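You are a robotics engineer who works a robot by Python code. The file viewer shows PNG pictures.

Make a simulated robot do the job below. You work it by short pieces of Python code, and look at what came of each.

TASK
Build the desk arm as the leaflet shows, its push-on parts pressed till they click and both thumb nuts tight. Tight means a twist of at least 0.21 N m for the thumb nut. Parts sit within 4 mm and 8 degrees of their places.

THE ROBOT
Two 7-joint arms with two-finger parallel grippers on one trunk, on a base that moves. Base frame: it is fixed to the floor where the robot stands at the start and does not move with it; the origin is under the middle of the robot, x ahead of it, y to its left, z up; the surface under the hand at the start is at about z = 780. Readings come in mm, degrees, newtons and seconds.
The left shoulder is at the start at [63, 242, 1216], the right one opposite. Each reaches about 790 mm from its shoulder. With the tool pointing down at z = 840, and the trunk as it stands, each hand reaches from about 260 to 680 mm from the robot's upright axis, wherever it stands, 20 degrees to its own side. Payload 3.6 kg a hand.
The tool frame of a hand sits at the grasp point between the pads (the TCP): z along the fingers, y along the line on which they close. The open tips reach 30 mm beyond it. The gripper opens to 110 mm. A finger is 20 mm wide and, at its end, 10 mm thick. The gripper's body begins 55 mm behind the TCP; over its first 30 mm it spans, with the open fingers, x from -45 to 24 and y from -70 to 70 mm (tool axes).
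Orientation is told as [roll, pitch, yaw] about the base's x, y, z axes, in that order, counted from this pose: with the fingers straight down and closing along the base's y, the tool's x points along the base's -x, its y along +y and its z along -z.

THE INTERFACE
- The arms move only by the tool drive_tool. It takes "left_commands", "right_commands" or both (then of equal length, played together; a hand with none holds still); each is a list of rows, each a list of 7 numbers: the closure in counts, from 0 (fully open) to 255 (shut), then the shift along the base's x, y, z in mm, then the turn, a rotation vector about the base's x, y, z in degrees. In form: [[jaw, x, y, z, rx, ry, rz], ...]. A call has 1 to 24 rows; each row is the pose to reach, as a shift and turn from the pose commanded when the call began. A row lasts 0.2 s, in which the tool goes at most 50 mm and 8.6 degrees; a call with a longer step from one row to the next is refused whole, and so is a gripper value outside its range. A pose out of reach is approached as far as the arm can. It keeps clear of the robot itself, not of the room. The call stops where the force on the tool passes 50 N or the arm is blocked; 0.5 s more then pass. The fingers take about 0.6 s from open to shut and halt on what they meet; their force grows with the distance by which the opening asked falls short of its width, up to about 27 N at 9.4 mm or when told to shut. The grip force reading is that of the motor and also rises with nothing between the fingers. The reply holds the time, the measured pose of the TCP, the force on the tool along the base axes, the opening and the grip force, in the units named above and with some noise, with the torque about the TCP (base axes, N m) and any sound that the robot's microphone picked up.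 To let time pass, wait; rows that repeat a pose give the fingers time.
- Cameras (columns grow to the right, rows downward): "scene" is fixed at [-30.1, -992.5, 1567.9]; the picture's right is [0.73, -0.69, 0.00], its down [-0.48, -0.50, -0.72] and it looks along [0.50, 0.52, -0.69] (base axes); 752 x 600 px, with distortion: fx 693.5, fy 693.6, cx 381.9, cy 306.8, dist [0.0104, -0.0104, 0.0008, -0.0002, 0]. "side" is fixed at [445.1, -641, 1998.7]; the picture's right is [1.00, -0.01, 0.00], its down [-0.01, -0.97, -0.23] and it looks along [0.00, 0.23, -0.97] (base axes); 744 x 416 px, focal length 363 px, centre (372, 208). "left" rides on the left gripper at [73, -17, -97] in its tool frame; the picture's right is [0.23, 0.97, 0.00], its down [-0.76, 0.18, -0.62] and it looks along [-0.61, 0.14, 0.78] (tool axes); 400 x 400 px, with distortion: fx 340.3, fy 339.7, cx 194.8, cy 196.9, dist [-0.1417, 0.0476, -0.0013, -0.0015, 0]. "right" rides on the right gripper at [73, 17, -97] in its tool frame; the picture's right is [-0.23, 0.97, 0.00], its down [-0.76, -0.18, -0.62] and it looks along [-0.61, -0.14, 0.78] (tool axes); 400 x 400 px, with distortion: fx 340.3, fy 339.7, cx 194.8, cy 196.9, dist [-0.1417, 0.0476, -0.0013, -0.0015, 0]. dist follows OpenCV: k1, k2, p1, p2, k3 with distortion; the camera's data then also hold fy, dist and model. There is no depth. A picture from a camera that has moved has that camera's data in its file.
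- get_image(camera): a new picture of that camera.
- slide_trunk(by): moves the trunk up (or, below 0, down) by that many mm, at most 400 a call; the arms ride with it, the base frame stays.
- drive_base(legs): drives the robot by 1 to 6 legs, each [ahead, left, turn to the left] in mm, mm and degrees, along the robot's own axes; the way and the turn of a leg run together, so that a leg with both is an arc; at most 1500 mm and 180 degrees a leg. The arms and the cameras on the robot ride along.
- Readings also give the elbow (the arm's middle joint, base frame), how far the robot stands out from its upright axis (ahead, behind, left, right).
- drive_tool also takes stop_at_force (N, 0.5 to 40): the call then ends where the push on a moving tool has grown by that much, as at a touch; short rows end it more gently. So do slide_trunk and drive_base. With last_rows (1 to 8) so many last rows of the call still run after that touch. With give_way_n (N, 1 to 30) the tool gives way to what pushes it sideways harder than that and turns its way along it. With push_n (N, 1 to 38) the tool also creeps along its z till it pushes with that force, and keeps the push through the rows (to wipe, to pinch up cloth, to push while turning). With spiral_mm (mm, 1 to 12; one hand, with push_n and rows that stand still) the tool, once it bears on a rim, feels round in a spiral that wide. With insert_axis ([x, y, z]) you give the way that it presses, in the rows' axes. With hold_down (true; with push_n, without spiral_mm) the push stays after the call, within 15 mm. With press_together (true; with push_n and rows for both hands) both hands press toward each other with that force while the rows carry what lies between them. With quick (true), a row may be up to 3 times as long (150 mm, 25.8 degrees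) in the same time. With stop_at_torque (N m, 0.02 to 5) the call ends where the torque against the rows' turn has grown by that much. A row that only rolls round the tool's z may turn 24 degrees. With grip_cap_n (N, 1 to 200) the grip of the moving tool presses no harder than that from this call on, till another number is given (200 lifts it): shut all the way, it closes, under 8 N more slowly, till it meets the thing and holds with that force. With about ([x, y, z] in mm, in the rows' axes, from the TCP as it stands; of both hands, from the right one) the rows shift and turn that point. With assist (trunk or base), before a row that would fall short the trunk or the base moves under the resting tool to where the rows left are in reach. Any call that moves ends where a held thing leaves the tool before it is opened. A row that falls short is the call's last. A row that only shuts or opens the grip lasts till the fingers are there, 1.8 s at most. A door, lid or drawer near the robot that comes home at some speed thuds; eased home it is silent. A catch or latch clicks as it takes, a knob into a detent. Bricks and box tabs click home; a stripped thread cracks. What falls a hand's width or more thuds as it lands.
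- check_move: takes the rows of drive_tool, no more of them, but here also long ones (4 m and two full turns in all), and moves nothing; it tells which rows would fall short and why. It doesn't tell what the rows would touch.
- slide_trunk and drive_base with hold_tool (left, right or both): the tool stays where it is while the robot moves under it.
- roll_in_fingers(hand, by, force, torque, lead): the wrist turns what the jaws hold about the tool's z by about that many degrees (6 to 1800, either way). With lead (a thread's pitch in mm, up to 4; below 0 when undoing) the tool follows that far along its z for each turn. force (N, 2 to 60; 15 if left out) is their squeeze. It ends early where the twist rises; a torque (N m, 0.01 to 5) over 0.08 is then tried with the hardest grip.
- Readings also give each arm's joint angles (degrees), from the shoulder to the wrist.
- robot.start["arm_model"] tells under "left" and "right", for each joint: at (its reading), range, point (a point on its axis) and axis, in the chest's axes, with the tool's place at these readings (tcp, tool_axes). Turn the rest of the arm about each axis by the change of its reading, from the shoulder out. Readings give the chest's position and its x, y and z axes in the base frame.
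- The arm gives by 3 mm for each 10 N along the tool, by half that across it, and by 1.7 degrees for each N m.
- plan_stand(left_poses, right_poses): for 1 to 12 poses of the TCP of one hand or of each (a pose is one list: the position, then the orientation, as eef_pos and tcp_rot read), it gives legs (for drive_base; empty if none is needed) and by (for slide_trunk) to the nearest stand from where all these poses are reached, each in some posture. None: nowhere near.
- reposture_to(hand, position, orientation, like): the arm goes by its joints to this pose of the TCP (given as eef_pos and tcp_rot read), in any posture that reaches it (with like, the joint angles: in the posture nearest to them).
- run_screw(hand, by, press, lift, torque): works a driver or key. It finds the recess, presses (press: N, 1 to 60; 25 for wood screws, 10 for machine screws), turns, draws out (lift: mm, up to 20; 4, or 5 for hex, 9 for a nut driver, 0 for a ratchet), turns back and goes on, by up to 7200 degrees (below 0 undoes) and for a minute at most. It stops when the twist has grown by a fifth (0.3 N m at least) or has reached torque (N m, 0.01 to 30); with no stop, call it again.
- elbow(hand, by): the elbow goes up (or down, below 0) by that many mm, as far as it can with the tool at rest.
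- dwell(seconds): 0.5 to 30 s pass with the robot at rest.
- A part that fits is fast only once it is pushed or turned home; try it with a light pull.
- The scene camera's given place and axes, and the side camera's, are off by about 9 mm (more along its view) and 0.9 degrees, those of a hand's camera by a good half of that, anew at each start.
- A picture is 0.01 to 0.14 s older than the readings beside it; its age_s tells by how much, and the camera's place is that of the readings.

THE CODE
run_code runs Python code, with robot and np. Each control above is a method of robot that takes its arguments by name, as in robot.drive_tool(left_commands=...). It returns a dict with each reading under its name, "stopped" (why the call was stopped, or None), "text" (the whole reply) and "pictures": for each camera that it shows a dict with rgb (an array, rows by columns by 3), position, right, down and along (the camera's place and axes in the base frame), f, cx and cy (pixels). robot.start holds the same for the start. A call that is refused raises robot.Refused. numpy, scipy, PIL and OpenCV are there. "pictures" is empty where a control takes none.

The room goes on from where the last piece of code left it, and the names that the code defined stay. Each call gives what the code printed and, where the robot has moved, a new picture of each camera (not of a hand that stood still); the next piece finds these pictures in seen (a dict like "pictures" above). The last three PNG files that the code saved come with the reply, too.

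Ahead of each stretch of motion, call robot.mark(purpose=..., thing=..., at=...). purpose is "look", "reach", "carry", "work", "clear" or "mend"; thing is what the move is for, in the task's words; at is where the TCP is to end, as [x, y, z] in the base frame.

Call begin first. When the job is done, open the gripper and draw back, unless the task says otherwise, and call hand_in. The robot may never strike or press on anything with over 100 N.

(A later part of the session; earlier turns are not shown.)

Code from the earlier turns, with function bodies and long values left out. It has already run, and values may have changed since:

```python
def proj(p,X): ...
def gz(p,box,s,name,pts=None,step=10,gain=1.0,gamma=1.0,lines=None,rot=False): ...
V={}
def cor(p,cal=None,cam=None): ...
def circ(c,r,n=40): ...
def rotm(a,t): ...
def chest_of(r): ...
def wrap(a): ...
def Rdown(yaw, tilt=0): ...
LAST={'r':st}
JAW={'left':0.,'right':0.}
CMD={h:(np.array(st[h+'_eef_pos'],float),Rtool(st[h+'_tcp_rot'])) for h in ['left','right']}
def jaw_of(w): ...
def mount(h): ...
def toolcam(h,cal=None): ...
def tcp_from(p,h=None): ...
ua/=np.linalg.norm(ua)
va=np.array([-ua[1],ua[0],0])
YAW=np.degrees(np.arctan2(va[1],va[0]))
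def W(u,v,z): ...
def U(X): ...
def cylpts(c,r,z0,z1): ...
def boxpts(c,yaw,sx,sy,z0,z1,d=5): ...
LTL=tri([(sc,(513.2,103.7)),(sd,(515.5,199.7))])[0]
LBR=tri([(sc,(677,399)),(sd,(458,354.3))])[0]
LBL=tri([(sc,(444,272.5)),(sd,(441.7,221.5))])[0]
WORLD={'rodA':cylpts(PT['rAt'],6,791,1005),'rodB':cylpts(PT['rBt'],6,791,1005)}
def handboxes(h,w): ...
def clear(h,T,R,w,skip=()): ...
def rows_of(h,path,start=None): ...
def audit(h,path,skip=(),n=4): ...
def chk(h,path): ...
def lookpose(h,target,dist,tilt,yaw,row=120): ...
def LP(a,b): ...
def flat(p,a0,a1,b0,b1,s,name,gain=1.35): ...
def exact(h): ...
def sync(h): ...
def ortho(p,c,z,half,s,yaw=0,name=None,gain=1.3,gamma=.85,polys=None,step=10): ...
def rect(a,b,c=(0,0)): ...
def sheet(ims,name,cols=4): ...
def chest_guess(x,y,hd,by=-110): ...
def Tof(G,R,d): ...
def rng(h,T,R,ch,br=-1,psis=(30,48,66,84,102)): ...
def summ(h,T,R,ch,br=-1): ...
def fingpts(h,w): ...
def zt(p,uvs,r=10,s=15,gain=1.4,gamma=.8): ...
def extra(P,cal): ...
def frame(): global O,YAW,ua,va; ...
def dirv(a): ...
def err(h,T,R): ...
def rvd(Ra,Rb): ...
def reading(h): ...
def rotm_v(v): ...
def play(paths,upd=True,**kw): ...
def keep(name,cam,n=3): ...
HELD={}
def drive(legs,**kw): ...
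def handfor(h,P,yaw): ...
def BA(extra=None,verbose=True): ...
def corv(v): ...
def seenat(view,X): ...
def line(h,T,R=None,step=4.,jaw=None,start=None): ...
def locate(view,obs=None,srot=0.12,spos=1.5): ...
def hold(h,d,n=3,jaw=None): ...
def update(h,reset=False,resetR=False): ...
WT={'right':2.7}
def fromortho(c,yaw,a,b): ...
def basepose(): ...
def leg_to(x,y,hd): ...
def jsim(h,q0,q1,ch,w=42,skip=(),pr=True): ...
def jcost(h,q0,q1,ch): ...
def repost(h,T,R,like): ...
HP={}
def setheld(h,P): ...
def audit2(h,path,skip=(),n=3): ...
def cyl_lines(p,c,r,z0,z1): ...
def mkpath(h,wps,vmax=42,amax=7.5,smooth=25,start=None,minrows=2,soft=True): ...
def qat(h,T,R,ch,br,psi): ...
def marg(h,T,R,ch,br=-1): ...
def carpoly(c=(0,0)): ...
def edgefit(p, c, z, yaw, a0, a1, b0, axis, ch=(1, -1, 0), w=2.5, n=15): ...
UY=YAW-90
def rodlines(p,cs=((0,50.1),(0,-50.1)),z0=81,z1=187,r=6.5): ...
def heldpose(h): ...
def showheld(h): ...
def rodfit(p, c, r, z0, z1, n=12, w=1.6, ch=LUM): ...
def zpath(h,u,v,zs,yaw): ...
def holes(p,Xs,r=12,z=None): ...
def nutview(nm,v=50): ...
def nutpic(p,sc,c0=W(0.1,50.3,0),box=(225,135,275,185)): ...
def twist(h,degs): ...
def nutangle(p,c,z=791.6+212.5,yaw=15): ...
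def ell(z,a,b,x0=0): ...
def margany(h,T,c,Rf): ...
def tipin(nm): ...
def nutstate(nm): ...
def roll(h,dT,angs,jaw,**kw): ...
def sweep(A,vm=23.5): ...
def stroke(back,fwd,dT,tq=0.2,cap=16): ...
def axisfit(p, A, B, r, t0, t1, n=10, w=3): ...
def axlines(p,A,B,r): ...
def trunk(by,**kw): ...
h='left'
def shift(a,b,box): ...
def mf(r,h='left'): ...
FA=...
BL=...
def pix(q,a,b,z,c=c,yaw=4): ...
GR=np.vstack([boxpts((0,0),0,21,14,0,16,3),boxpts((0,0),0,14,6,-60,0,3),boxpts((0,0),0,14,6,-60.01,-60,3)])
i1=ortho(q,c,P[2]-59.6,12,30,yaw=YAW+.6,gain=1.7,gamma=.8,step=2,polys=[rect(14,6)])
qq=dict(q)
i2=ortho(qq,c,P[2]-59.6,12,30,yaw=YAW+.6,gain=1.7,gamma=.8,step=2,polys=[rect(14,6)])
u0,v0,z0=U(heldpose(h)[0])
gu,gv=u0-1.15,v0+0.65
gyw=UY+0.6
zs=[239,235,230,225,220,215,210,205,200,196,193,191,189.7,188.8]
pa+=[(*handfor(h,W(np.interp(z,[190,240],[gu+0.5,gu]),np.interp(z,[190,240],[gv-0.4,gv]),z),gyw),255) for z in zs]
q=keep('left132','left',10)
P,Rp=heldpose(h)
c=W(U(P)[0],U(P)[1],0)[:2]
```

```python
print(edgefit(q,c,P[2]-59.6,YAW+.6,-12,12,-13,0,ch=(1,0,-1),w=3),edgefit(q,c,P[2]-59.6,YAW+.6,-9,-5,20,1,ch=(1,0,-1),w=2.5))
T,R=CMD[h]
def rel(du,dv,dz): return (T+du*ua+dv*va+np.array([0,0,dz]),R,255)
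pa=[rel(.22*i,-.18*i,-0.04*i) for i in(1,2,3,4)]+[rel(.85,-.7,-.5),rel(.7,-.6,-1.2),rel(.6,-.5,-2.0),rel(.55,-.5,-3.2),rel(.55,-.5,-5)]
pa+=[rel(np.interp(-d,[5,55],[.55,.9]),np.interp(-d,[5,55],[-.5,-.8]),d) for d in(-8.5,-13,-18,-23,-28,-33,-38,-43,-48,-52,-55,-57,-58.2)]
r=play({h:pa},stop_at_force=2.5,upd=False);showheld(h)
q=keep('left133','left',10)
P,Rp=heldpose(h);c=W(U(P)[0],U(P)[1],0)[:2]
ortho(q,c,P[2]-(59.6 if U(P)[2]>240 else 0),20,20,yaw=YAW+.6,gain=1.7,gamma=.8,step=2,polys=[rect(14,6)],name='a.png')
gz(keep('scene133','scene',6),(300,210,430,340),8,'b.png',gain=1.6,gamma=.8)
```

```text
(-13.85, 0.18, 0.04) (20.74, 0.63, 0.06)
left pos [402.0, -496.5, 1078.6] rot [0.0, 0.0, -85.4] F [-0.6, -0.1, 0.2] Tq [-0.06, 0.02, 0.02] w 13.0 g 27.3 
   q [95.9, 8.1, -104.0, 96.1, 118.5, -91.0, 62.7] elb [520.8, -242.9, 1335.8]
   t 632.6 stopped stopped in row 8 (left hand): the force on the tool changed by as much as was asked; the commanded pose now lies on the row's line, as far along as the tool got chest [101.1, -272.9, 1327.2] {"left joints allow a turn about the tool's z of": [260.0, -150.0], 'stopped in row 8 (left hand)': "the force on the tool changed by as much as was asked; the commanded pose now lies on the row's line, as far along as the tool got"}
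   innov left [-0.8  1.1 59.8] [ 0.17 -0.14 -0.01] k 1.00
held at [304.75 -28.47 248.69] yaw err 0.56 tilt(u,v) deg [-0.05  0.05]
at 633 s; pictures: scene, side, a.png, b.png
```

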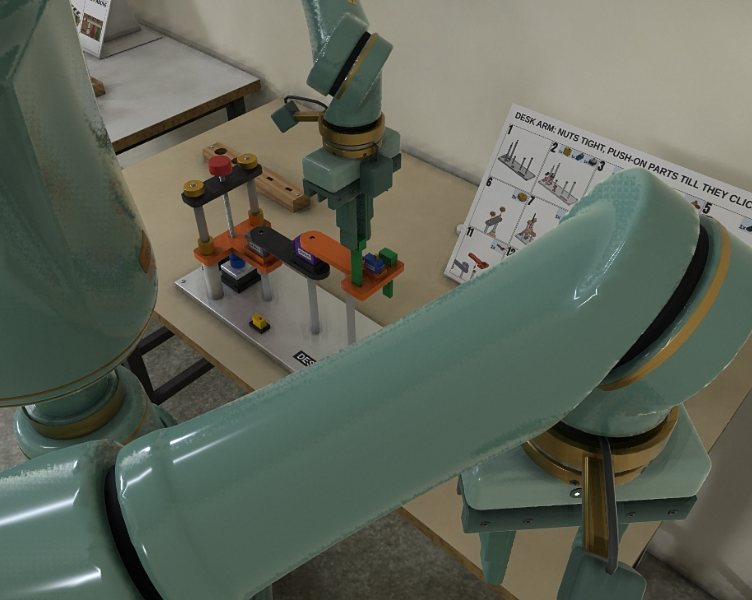

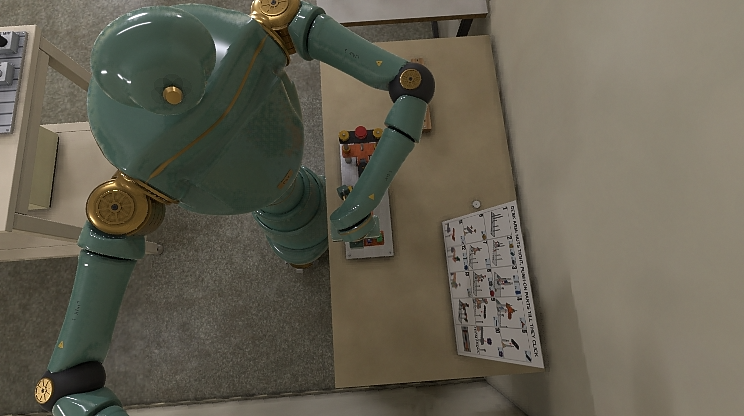

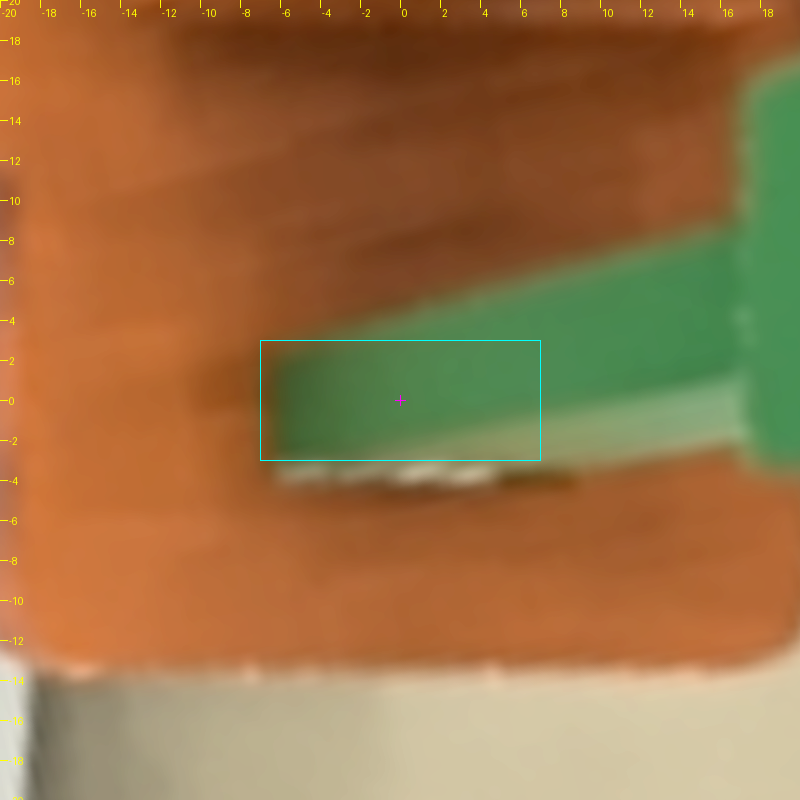

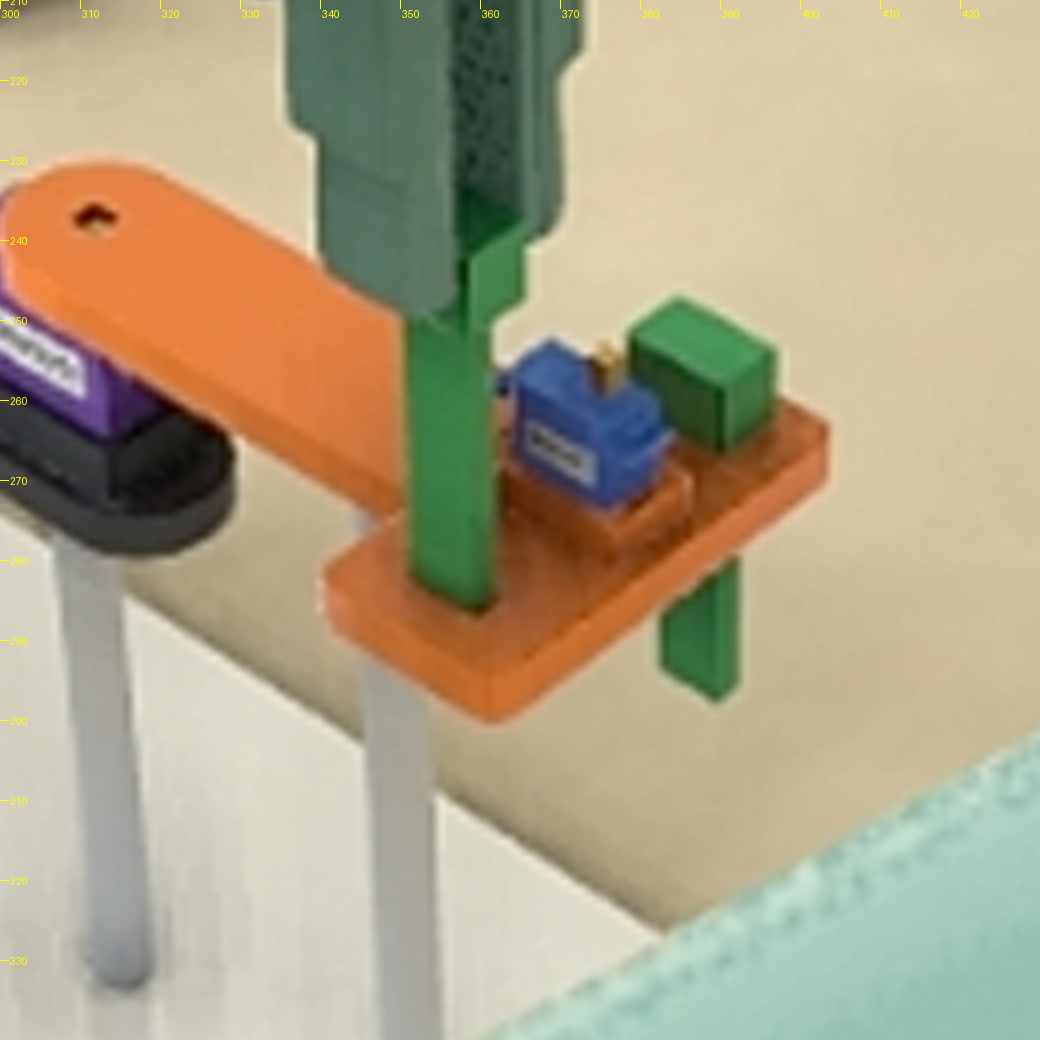

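```python
def gaps(name):
    q=keep(name,'left',10);P,Rp=heldpose(h);yw=np.degrees(np.arctan2(Rp[1,0],Rp[0,0]))+90
    tip=P-59.6*Rp[:,2];c=tip[:2]
    e=edgefit(q,c,tip[2],yw,-12,12,-13,0,ch=(1,0,-1),w=3);f=edgefit(q,c,tip[2],yw,-9,-5,20,1,ch=(1,0,-1),w=2.5)
    print(name,e,f)
    return ortho(q,c,tip[2],12,30,yaw=yw,gain=1.7,gamma=.8,step=2,polys=[rect(14,6)]),e,f
i0,e,f=gaps('left133')
T,R=CMD[h]
r=play({h:[rel(.3,-.25,.4),rel(.55,-.45,.3),rel(.55,-.45,0)]},upd=False)
i1,e,f=gaps('left134')
sheet([i0,i1],'a.png',2)
```

```text
left133 (-13.54, 0.0, 0.05) (20.86, -1.4, 0.11)
left pos [402.2, -496.9, 1078.1] rot [0.1, 0.1, -85.4] F [0.4, -0.3, 1.6] Tq [-0.03, -0.04, 0.0] w 13.0 g 26.5 
   q [95.9, 8.0, -104.0, 96.0, 118.4, -91.0, 62.6] elb [520.6, -244.0, 1335.2]
   t 633.2 stopped None chest [101.1, -272.9, 1327.2] {"left joints allow a turn about the tool's z of": [260.0, -150.0]}
left134 (-13.79, 0.05, 0.04) (20.64, 1.67, 0.07)
at 633 s; pictures: scene, side, a.png
```

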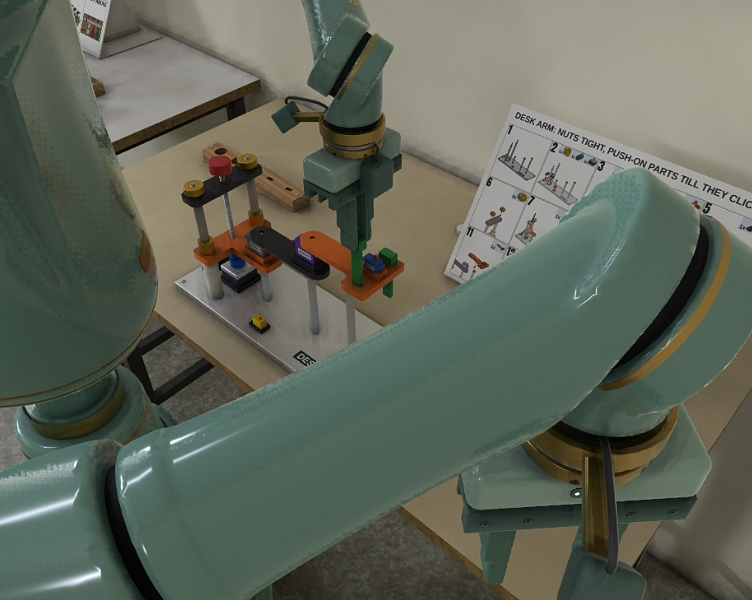

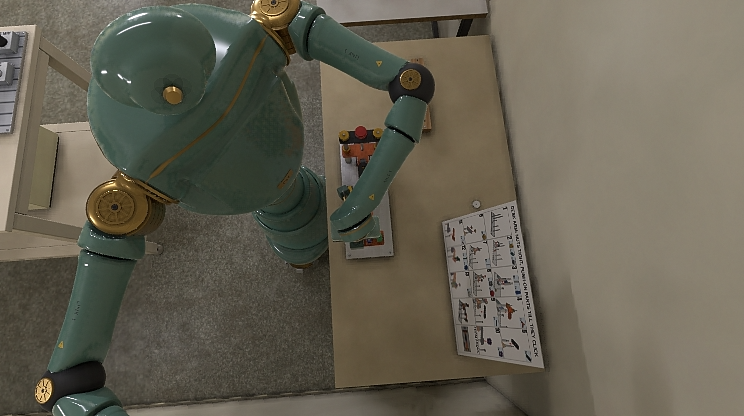

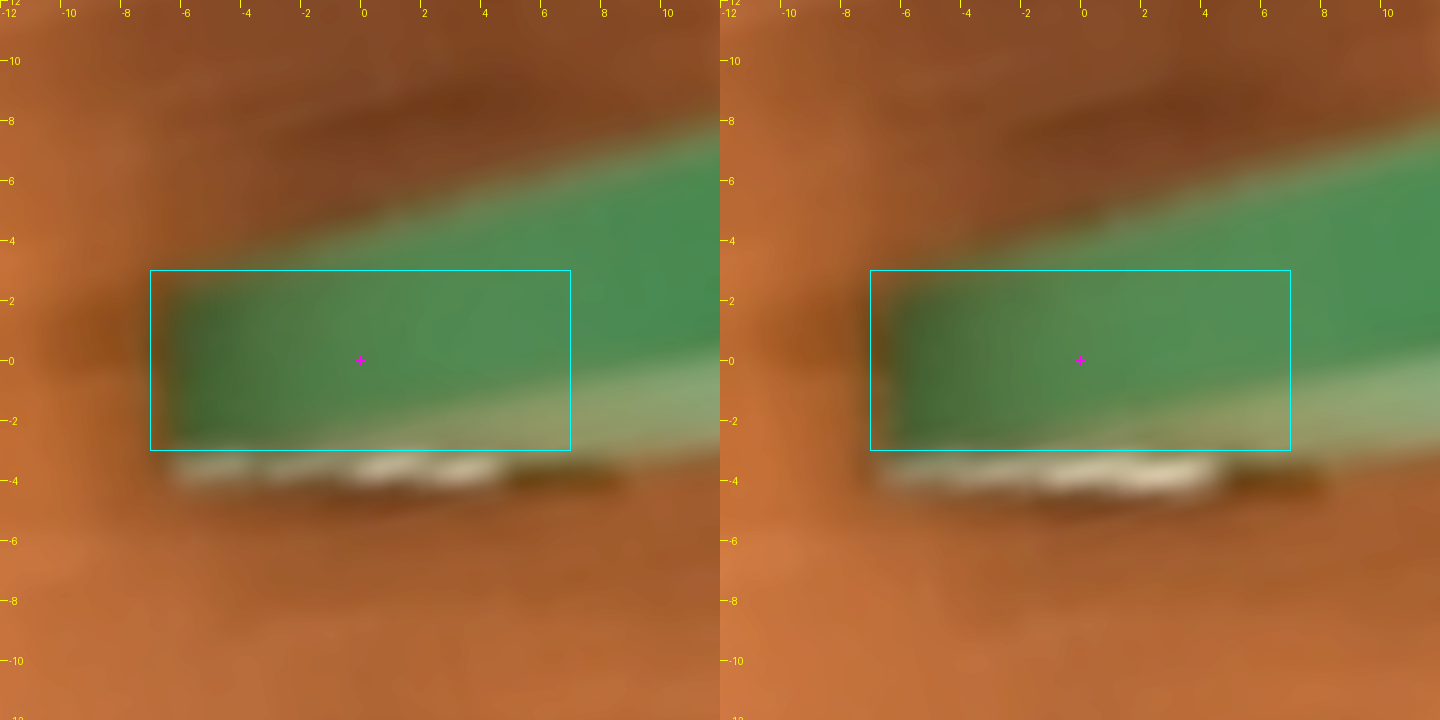

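```python
T,R=CMD[h]
r=play({h:[rel(0,-.3,.9),rel(0.05,-.75,.9),rel(0.05,-.75,.9),rel(0.05,-.75,.9)]},upd=False)
i1,e,f=gaps('left135');i1.save('a.png')
```

```text
left pos [401.0, -496.3, 1078.0] rot [0.0, 0.1, -85.4] F [0.9, 0.2, -0.3] Tq [-0.01, -0.01, -0.03] w 13.0 g 27.0 
   q [96.0, 8.0, -104.0, 96.2, 118.6, -91.1, 62.8] elb [520.5, -242.4, 1336.2]
   t 634.1 stopped None chest [101.1, -272.9, 1327.2] {'left_mean force': [-0.37, 0.08, -0.36], 'right_mean force': [-0.68, -0.11, 0.16], "left joints allow a turn about the tool's z of": [260.0, -150.0]}
left135 (-12.7, -0.3, 0.06) (20.81, 0.98, 0.12)
at 634 s; pictures: scene, side, a.png
```

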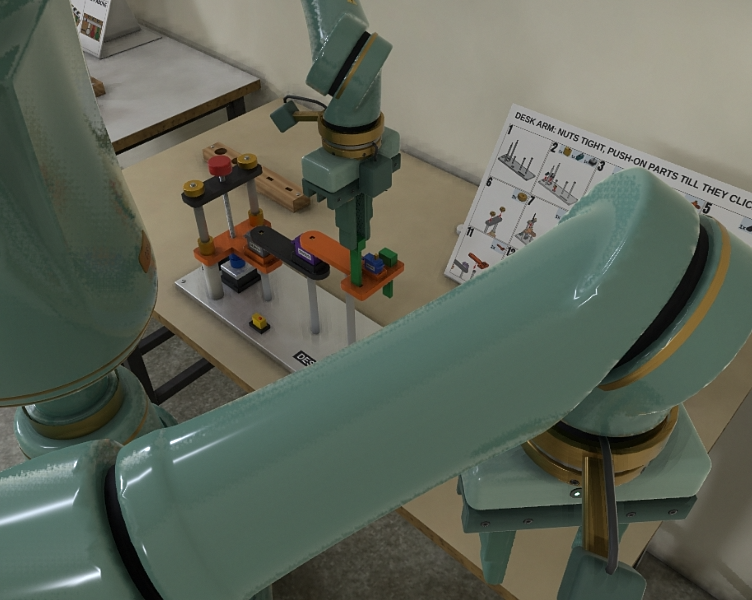

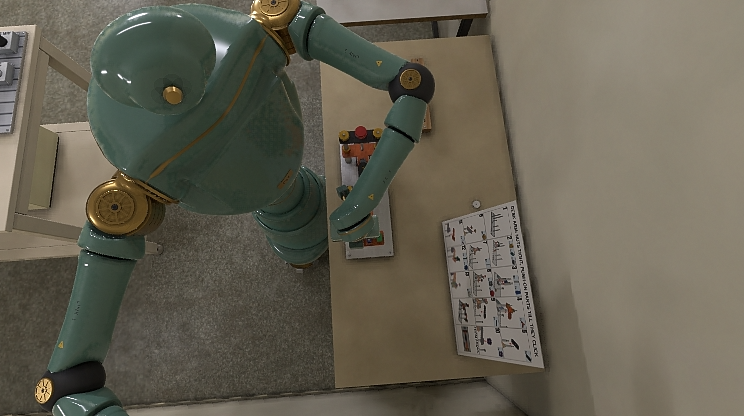

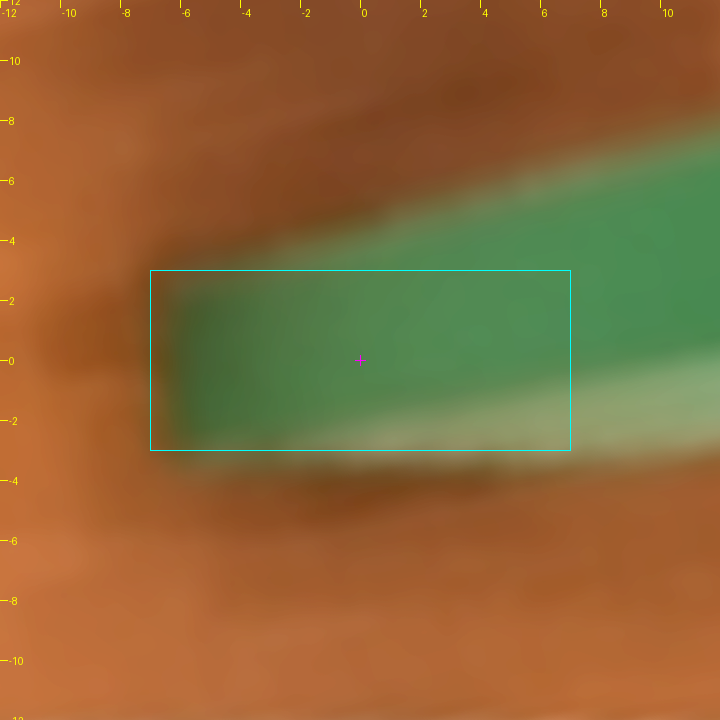

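```python
T,R=CMD[h]
r=play({h:[rel(.25,.42,0),rel(.25,.42,-.5),rel(.25,.42,-1.0),rel(.25,.42,-1.5),rel(.25,.42,-2),rel(.25,.42,-2),rel(.25,.42,-2),rel(.25,.42,-2)]},upd=False)
i1,e,f=gaps('left136');i1.save('a.png')
```

```text
left pos [401.7, -497.4, 1076.4] rot [0.1, 0.1, -85.4] F [-0.4, 0.9, -0.3] Tq [-0.01, -0.04, 0.0] w 13.0 g 27.3 
   q [95.8, 7.9, -104.1, 96.0, 118.3, -90.9, 62.8] elb [520.7, -242.7, 1334.3]
   t 635.8 stopped None chest [101.2, -272.9, 1327.2] {'left_mean force': [0.51, -0.11, -0.63], 'right_mean force': [-0.01, -0.09, -0.08], "left joints allow a turn about the tool's z of": [260.0, -150.0]}
left136 (-13.22, -0.32, 0.08) (21.21, -2.18, 0.13)
at 636 s; pictures: scene, side, a.png
```

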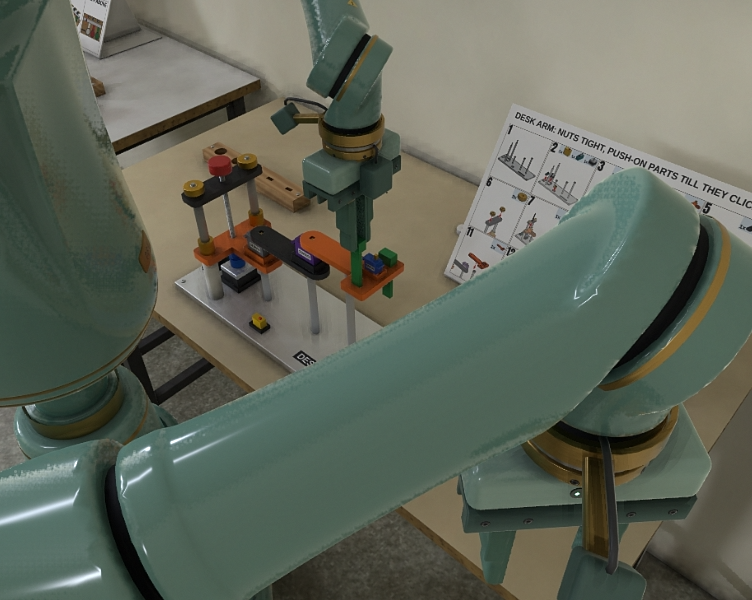

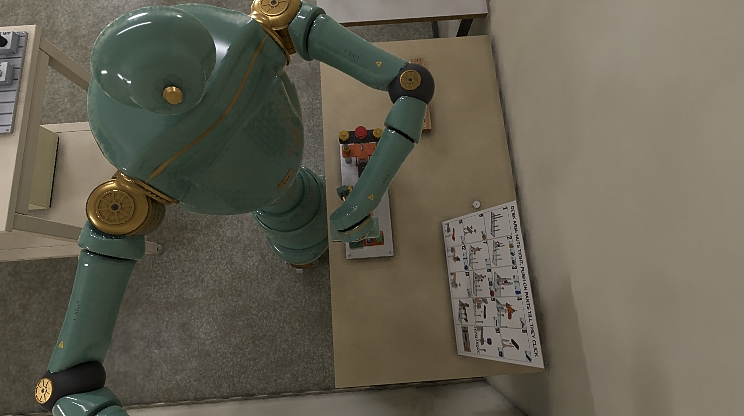

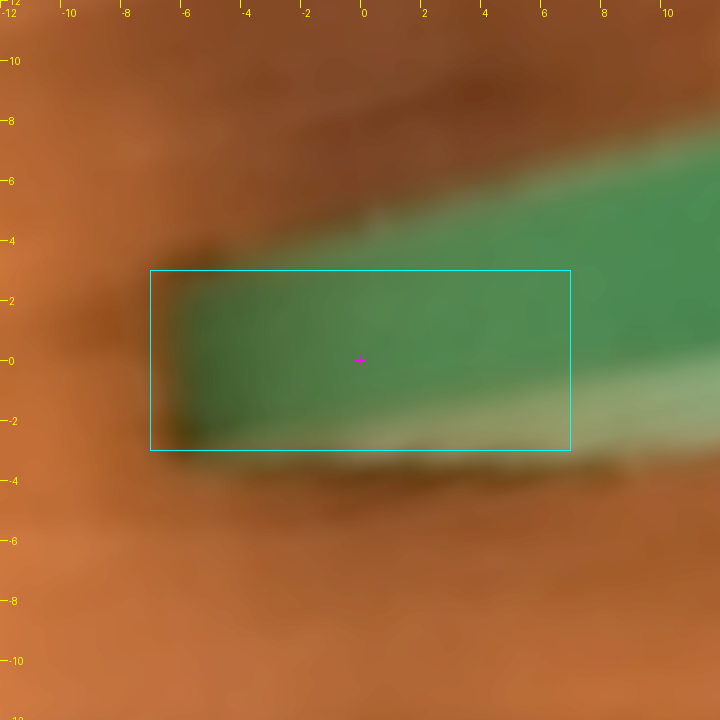

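```python
T,R=CMD[h]
pa=[rel(np.interp(-d,[0,55],[0,.7]),np.interp(-d,[0,55],[0,-.4]),d) for d in(-1.2,-3,-6,-10,-15,-20,-25,-30,-35,-40,-45,-50,-54,-56.3,-57.5)]
r=play({h:pa},stop_at_force=2.5,upd=False);showheld(h)
q=keep('left137','left',6)
gz(keep('scene137','scene',6),(300,210,430,340),8,'b.png',gain=1.6,gamma=.8)
```

```text
left pos [402.2, -497.9, 1018.9] rot [0.0, 0.1, -85.4] F [-0.1, 1.1, 1.1] Tq [0.04, 0.0, -0.01] w 13.0 g 26.6 
   q [88.8, 6.7, -106.8, 92.3, 110.4, -87.0, 60.5] elb [516.8, -246.9, 1297.0]
   t 639.6 stopped stopped in row 15 (left hand): the force on the tool changed by as much as was asked; the commanded pose now lies on the row's line, as far along as the tool got chest [101.0, -272.6, 1327.2] {"left joints allow a turn about the tool's z of": [240.0, -140.0], 'stopped in row 15 (left hand)': "the force on the tool changed by as much as was asked; the commanded pose now lies on the row's line, as far along as the tool got"}
   innov left [ 0.8  0.6 -1. ] [ 0.18 -0.09 -0.02] k 1.00
held at [305.7  -28.78 189.1 ] yaw err 0.55 tilt(u,v) deg [ 0.04 -0.  ]
at 640 s; pictures: scene, left, side, b.png
```

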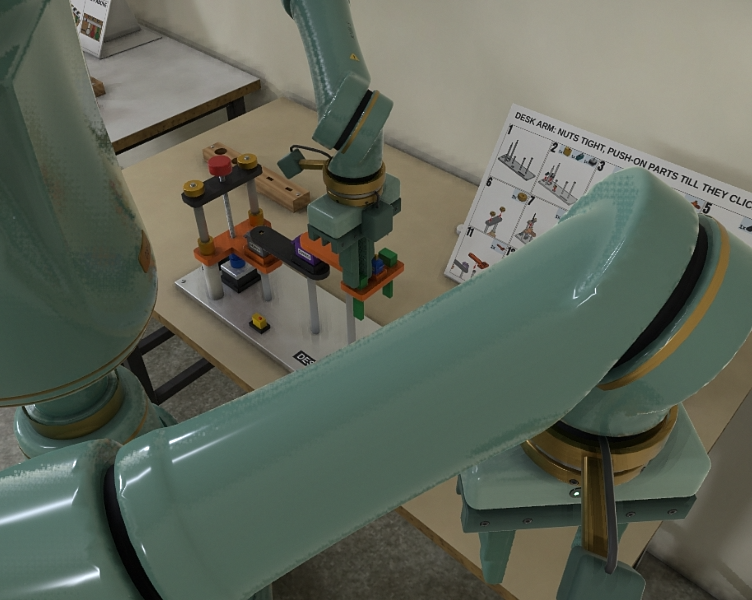

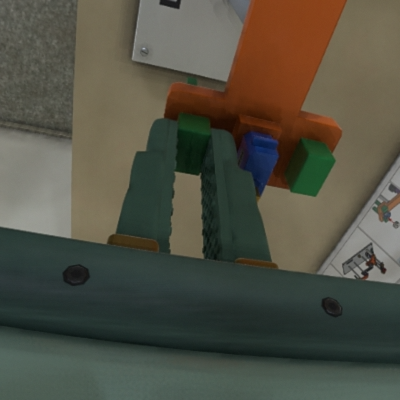

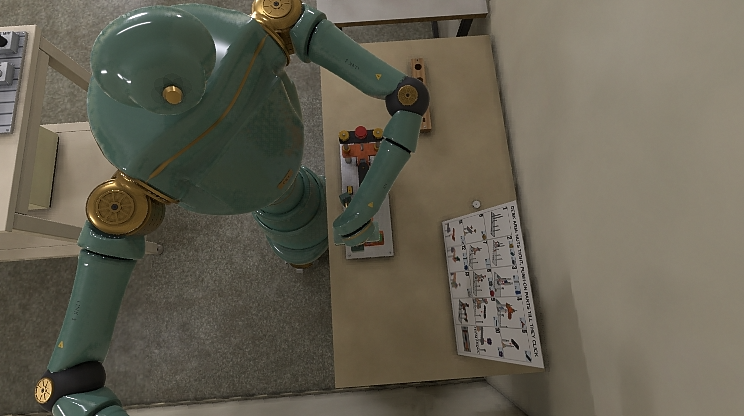

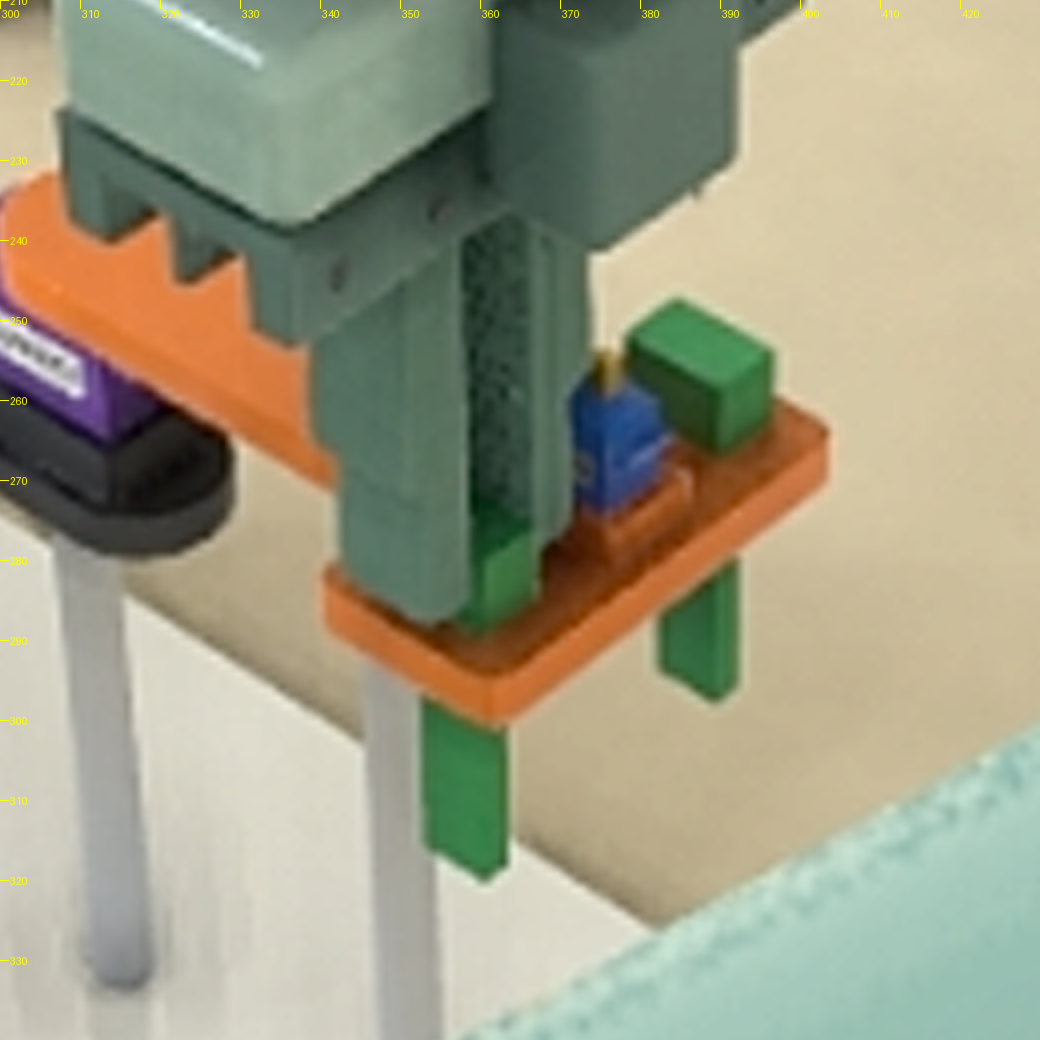

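```python
print(LTL,LBL,LBR)
q9=cor(V['left109']);sd=cor(V['side89'])
ims=[ortho(q9,(792.9,-351.5),z,22,14,yaw=YAW,gain=1.5,step=5,polys=[circ((0,0,0),12)[:,:2],rect(4.6,4.6)]) for z in(789.3,780.4)]+[ortho(cor(V['side120']),(792.9,-351.5),789.3,22,14,yaw=YAW,gain=1.3,step=5)]
sheet(ims,'a.png',3)
ch2=chest_guess(88.9,-262.9,-33.6,-60)
Th=np.array([792.9,-351.5,812.3])
for y,t in[(274,0),(274,-8),(274,-15),(4,0),(184,0),(94,0)]:
    R_=Rdown(y,t);print(y,t,[(round(d,0),a,b) for d,a,b in clear(h,Th,R_,36) if b!='table'][:3],marg(h,Th,R_,ch2))
gz(V['side120'],(430,170,560,260),10,'b.png',pts=list(proj(cor(V['side120']),np.array([LTL,LBL,Th]))))
```

```text
[ 824.78 -401.29 1040.38] [ 673.39 -412.69  786.17] [ 704.08 -830.62  788.7 ]
274 0 [(np.float64(0.0), 'wrist', 'leaflet'), (np.float64(14.0), 'flange', 'leaflet'), (np.float64(18.0), 'bump', 'leaflet')] (27, 577)
274 -8 [(np.float64(19.0), 'wrist', 'leaflet'), (np.float64(25.0), 'bump', 'leaflet'), (np.float64(29.0), 'flange', 'leaflet')] (34, 565)
274 -15 [(np.float64(36.0), 'bump', 'leaflet'), (np.float64(38.0), 'wrist', 'leaflet'), (np.float64(42.0), 'flange', 'leaflet')] (38, 557)
4 0 [(np.float64(0.0), 'wrist', 'leaflet'), (np.float64(14.0), 'flange', 'leaflet'), (np.float64(16.0), 'cam', 'leaflet')] (27, 577)
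184 0 [(np.float64(0.0), 'wrist', 'leaflet'), (np.float64(14.0), 'flange', 'leaflet'), (np.float64(22.0), 'body', 'leaflet')] (27, 577)
94 0 [(np.float64(0.0), 'wrist', 'leaflet'), (np.float64(14.0), 'flange', 'leaflet'), (np.float64(25.0), 'brk', 'leaflet')] (13, 577)
at 640 s; pictures: a.png, b.png
```

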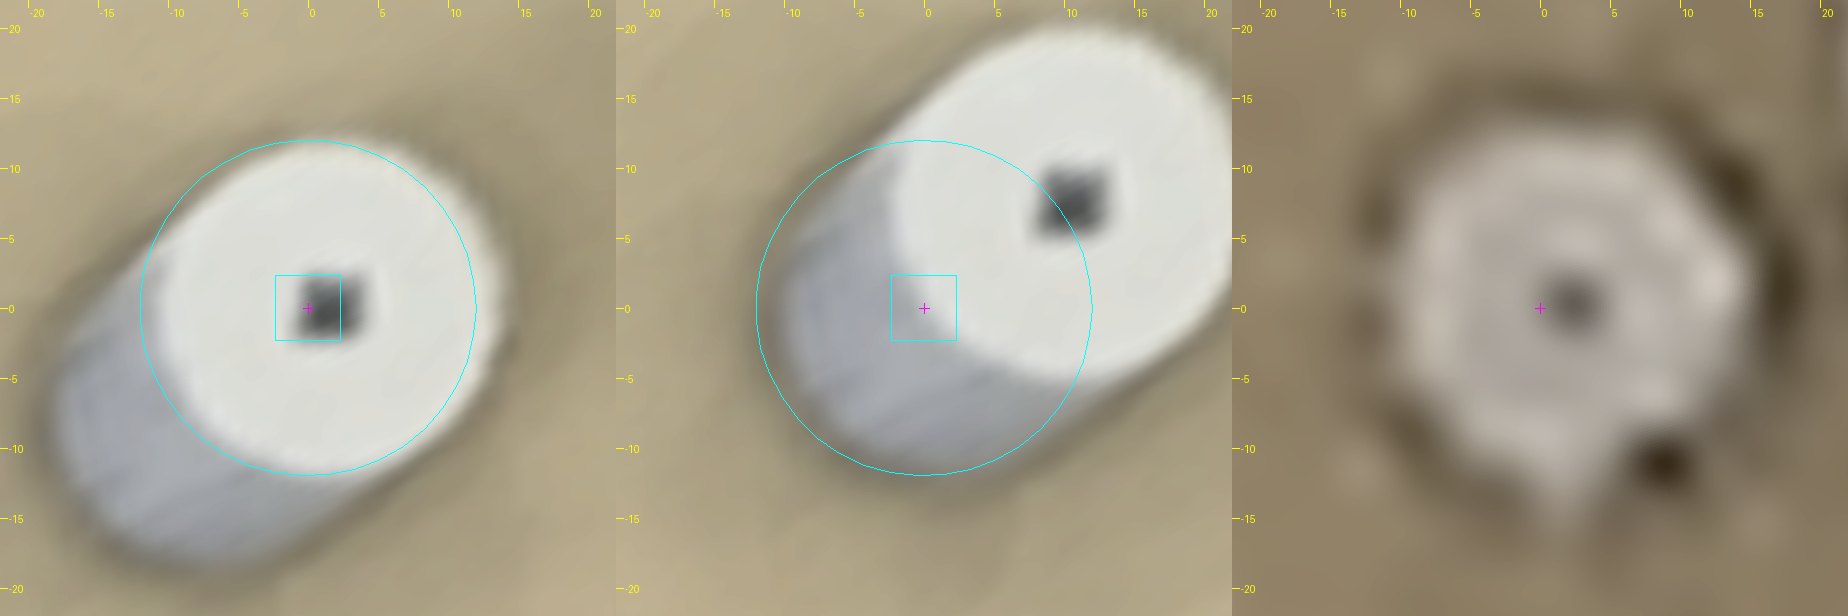

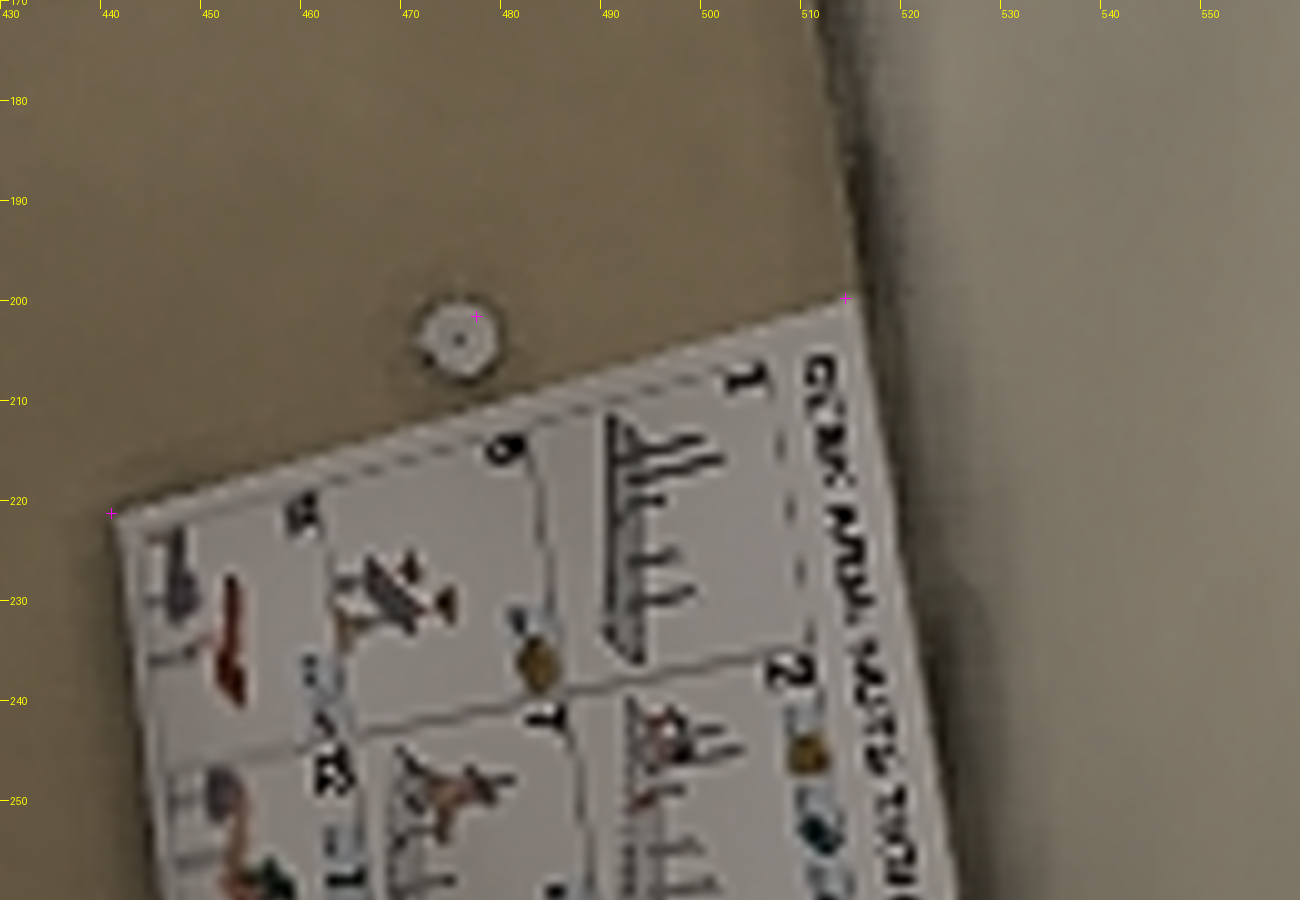

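```python
T,R=CMD[h];Tn=T-0.8*va
Rp=rotm([0,0,1],np.radians(UY+.5))
WORLD['green1']=GR@Rp.T+W(305.2,-28.3,188.6);WORLD['green2']=GR@Rp.T+W(304.7,29.7,188.6);WORLD['blue']=BL@Rp.T+W(305,0.7,188.6);WORLD['fa']=FA@Rp.T+W(193.5,-0.2,178.6)
HELD.pop(h);HP.pop(h);WT[h]=0
pa0=[(T-0.3*va,R,jaw_of(19)),(Tn,R,jaw_of(19)),(Tn+[0,0,7]-0.5*va,R,jaw_of(19)),(Tn+[0,0,22]-1*va,R,jaw_of(19)),(Tn+[0,0,38]-1*va,R,jaw_of(19))]
Rhn=Rdown(274,-12)
HC=np.array([793.0,-353.1,780.4])
# tip centre 3 mm (tool x) behind the horn's axis, lowest tip corner 1.3 mm over the table
Gh=HC+[0,0,2.8]-30*Rhn[:,2]-3*Rhn[:,0];print(Gh,clear(h,Gh,Rhn,34)[:4])
Tm=np.array([725,-300,1080.])
JAW[h]=jaw_of(19)
pa1=mkpath(h,[(Tn+[25,8,58],None,22),(Tm,Rhn,38)],vmax=44,smooth=14,start=(pa0[-1][0],R),soft=False)
JAW[h]=255
audit(h,pa0[1:]+pa1,n=5,skip=('green1',));chk(h,pa0+pa1)
robot.mark(purpose='clear',thing='green finger',at=pa0[-1][0].round(1).tolist())
r=play({h:pa0},upd=False)
robot.mark(purpose='reach',thing='horn',at=Gh.round(1).tolist())
r=play({h:pa1})
if not r['stopped']:
    r=trunk(-172);LAST['r']=r
    hov=Gh-32*Rhn[:,2]
    pa=mkpath(h,[(hov,Rhn,38)],vmax=36)
    audit(h,pa,n=3);chk(h,pa+[(Gh,Rhn,jaw_of(34))]);print(summ(h,Gh,Rhn,chest_of(r)))
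```

```text
[ 792.77 -349.81  813.17] [(np.float64(1.4446181642757665), 'tip-1', 'table'), (np.float64(1.4446181642757665), 'tip1', 'table'), (np.float64(25.690396491803085), 'fing-1', 'table'), (np.float64(25.690396491803085), 'fing1', 'table')]
left 14 rows; clearance [('fa', (0.4, 'tip1', 0)), ('blue', (3.7, 'fing1', 0)), ('p3', (31.7, 'tip1', 0)), ('green2', (32.3, 'tip1', 0)), ('purple', (98.2, 'tip-1', 7))]
check: every row is in reach
left pos [401.3, -501.4, 1056.4] rot [0.0, 0.1, -85.4] F [-0.3, -0.7, -0.1] Tq [0.01, -0.02, -0.01] w 18.9 g 0.1 
   q [93.3, 6.8, -105.0, 94.0, 115.6, -89.6, 61.9] elb [517.8, -246.7, 1320.5]
   t 641.3 stopped None chest [100.9, -272.9, 1327.2] {"left joints allow a turn about the tool's z of": [250.0, -150.0]}
left pos [726.9, -299.9, 1080.7] rot [0.1, -12.1, -85.9] F [0.1, 0.3, 0.5] Tq [-0.06, 0.04, -0.03] w 36.9 g 0.1 
   q [86.4, 49.1, -90.7, 76.0, 117.6, -86.3, -1.2] elb [557.2, -23.8, 1300.9]
   t 643.7 stopped None chest [101.2, -272.6, 1327.2] {"left joints allow a turn about the tool's z of": [170.0, -190.0]}
   innov left [2.1 1.  0.3] [-0.05 -0.09  0.19] k 0.67
left pos [724.1, -300.9, 909.2] rot [0.2, -12.0, -85.9] F [0.5, 0.5, 0.5] Tq [-0.03, -0.04, 0.03] w 36.9 g 0.0 
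   q [78.6, 55.7, -69.7, 90.9, 111.4, -97.2, 9.9] elb [580.0, -8.6, 1088.2]
right pos [168.3, -918.3, 1025.0] rot [0.4, 0.0, 50.1] F [-0.3, 0.5, 0.0] Tq [0.0, 0.02, 0.0] w 44.5 g 0.0 
   q [76.5, 80.9, -51.9, 97.7, 137.6, -133.3, -19.2] elb [-90.4, -800.8, 1140.0]
   t 646.4 stopped None chest [139.1, -296.9, 1156.1] {}
left 7 rows; clearance [('table', (32.7, 'tip-1', 6)), ('leaflet', (32.8, 'bump', 6)), ('wall', (98.1, 'body', 6))]
check: every row is in reach
psi42..108 42:m5/c75 54:m18/c72 66:m32/c67 78:m43/c61 90:m51/c51
at 646 s; pictures: scene, right, left, side
```

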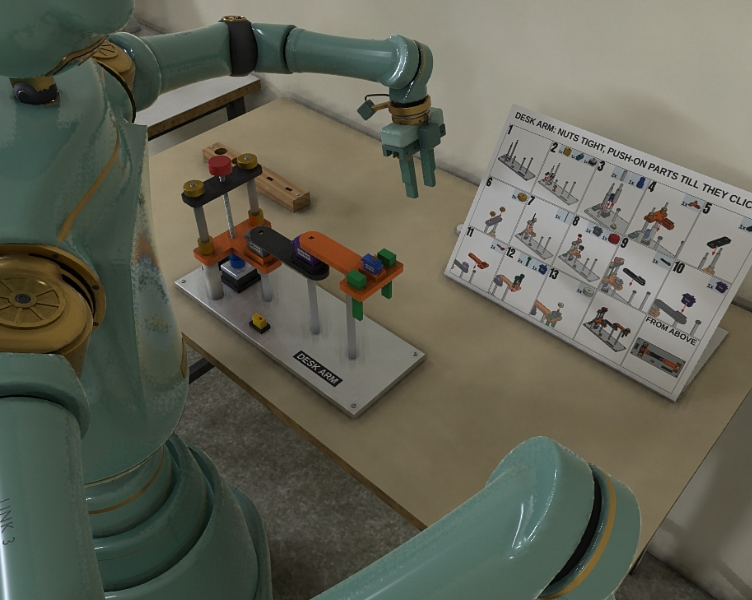

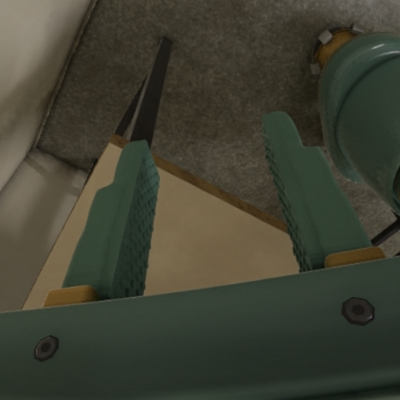

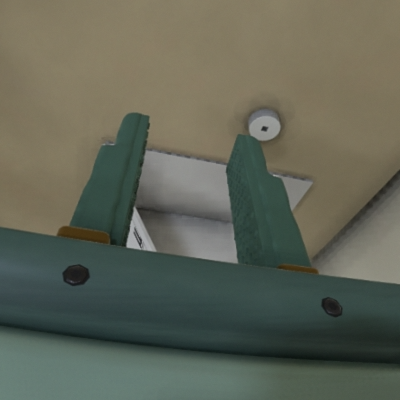

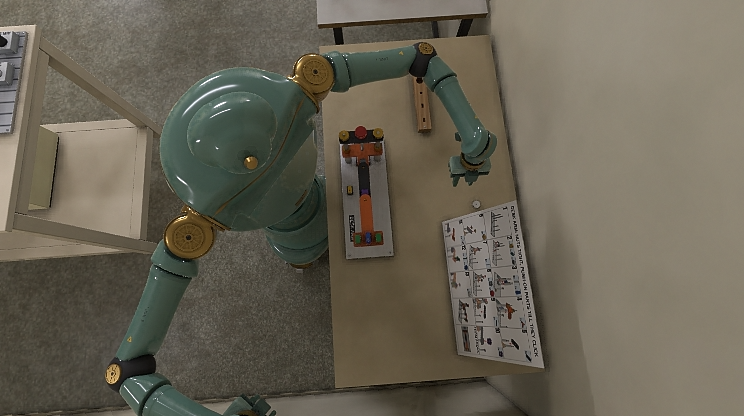

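```python
r=play({h:pa})
q=keep('left138','left',10)
sheet([ortho(q,HC[:2],z,16,24,yaw=YAW,gain=1.4,step=2,polys=[circ((0,0,0),12)[:,:2],rect(4.6,4.6)]) for z in(789.3,780.4)],'a.png',2)
```

```text
left pos [790.9, -344.8, 844.0] rot [-0.2, -12.2, -86.1] F [-0.4, -0.3, -0.2] Tq [0.02, -0.02, -0.04] w 36.9 g 0.0 
   q [76.7, 38.4, -67.9, 58.8, 105.3, -91.4, -9.0] elb [586.3, -99.8, 1060.6]
   t 648.1 stopped None chest [139.6, -297.3, 1155.9] {"left joints allow a turn about the tool's z of": [160.0, -180.0]}
   innov left [-1.1 -1.2 -0.3] [-0.15  0.22 -0.07] k 0.72
at 648 s; pictures: scene, left, side, a.png
```

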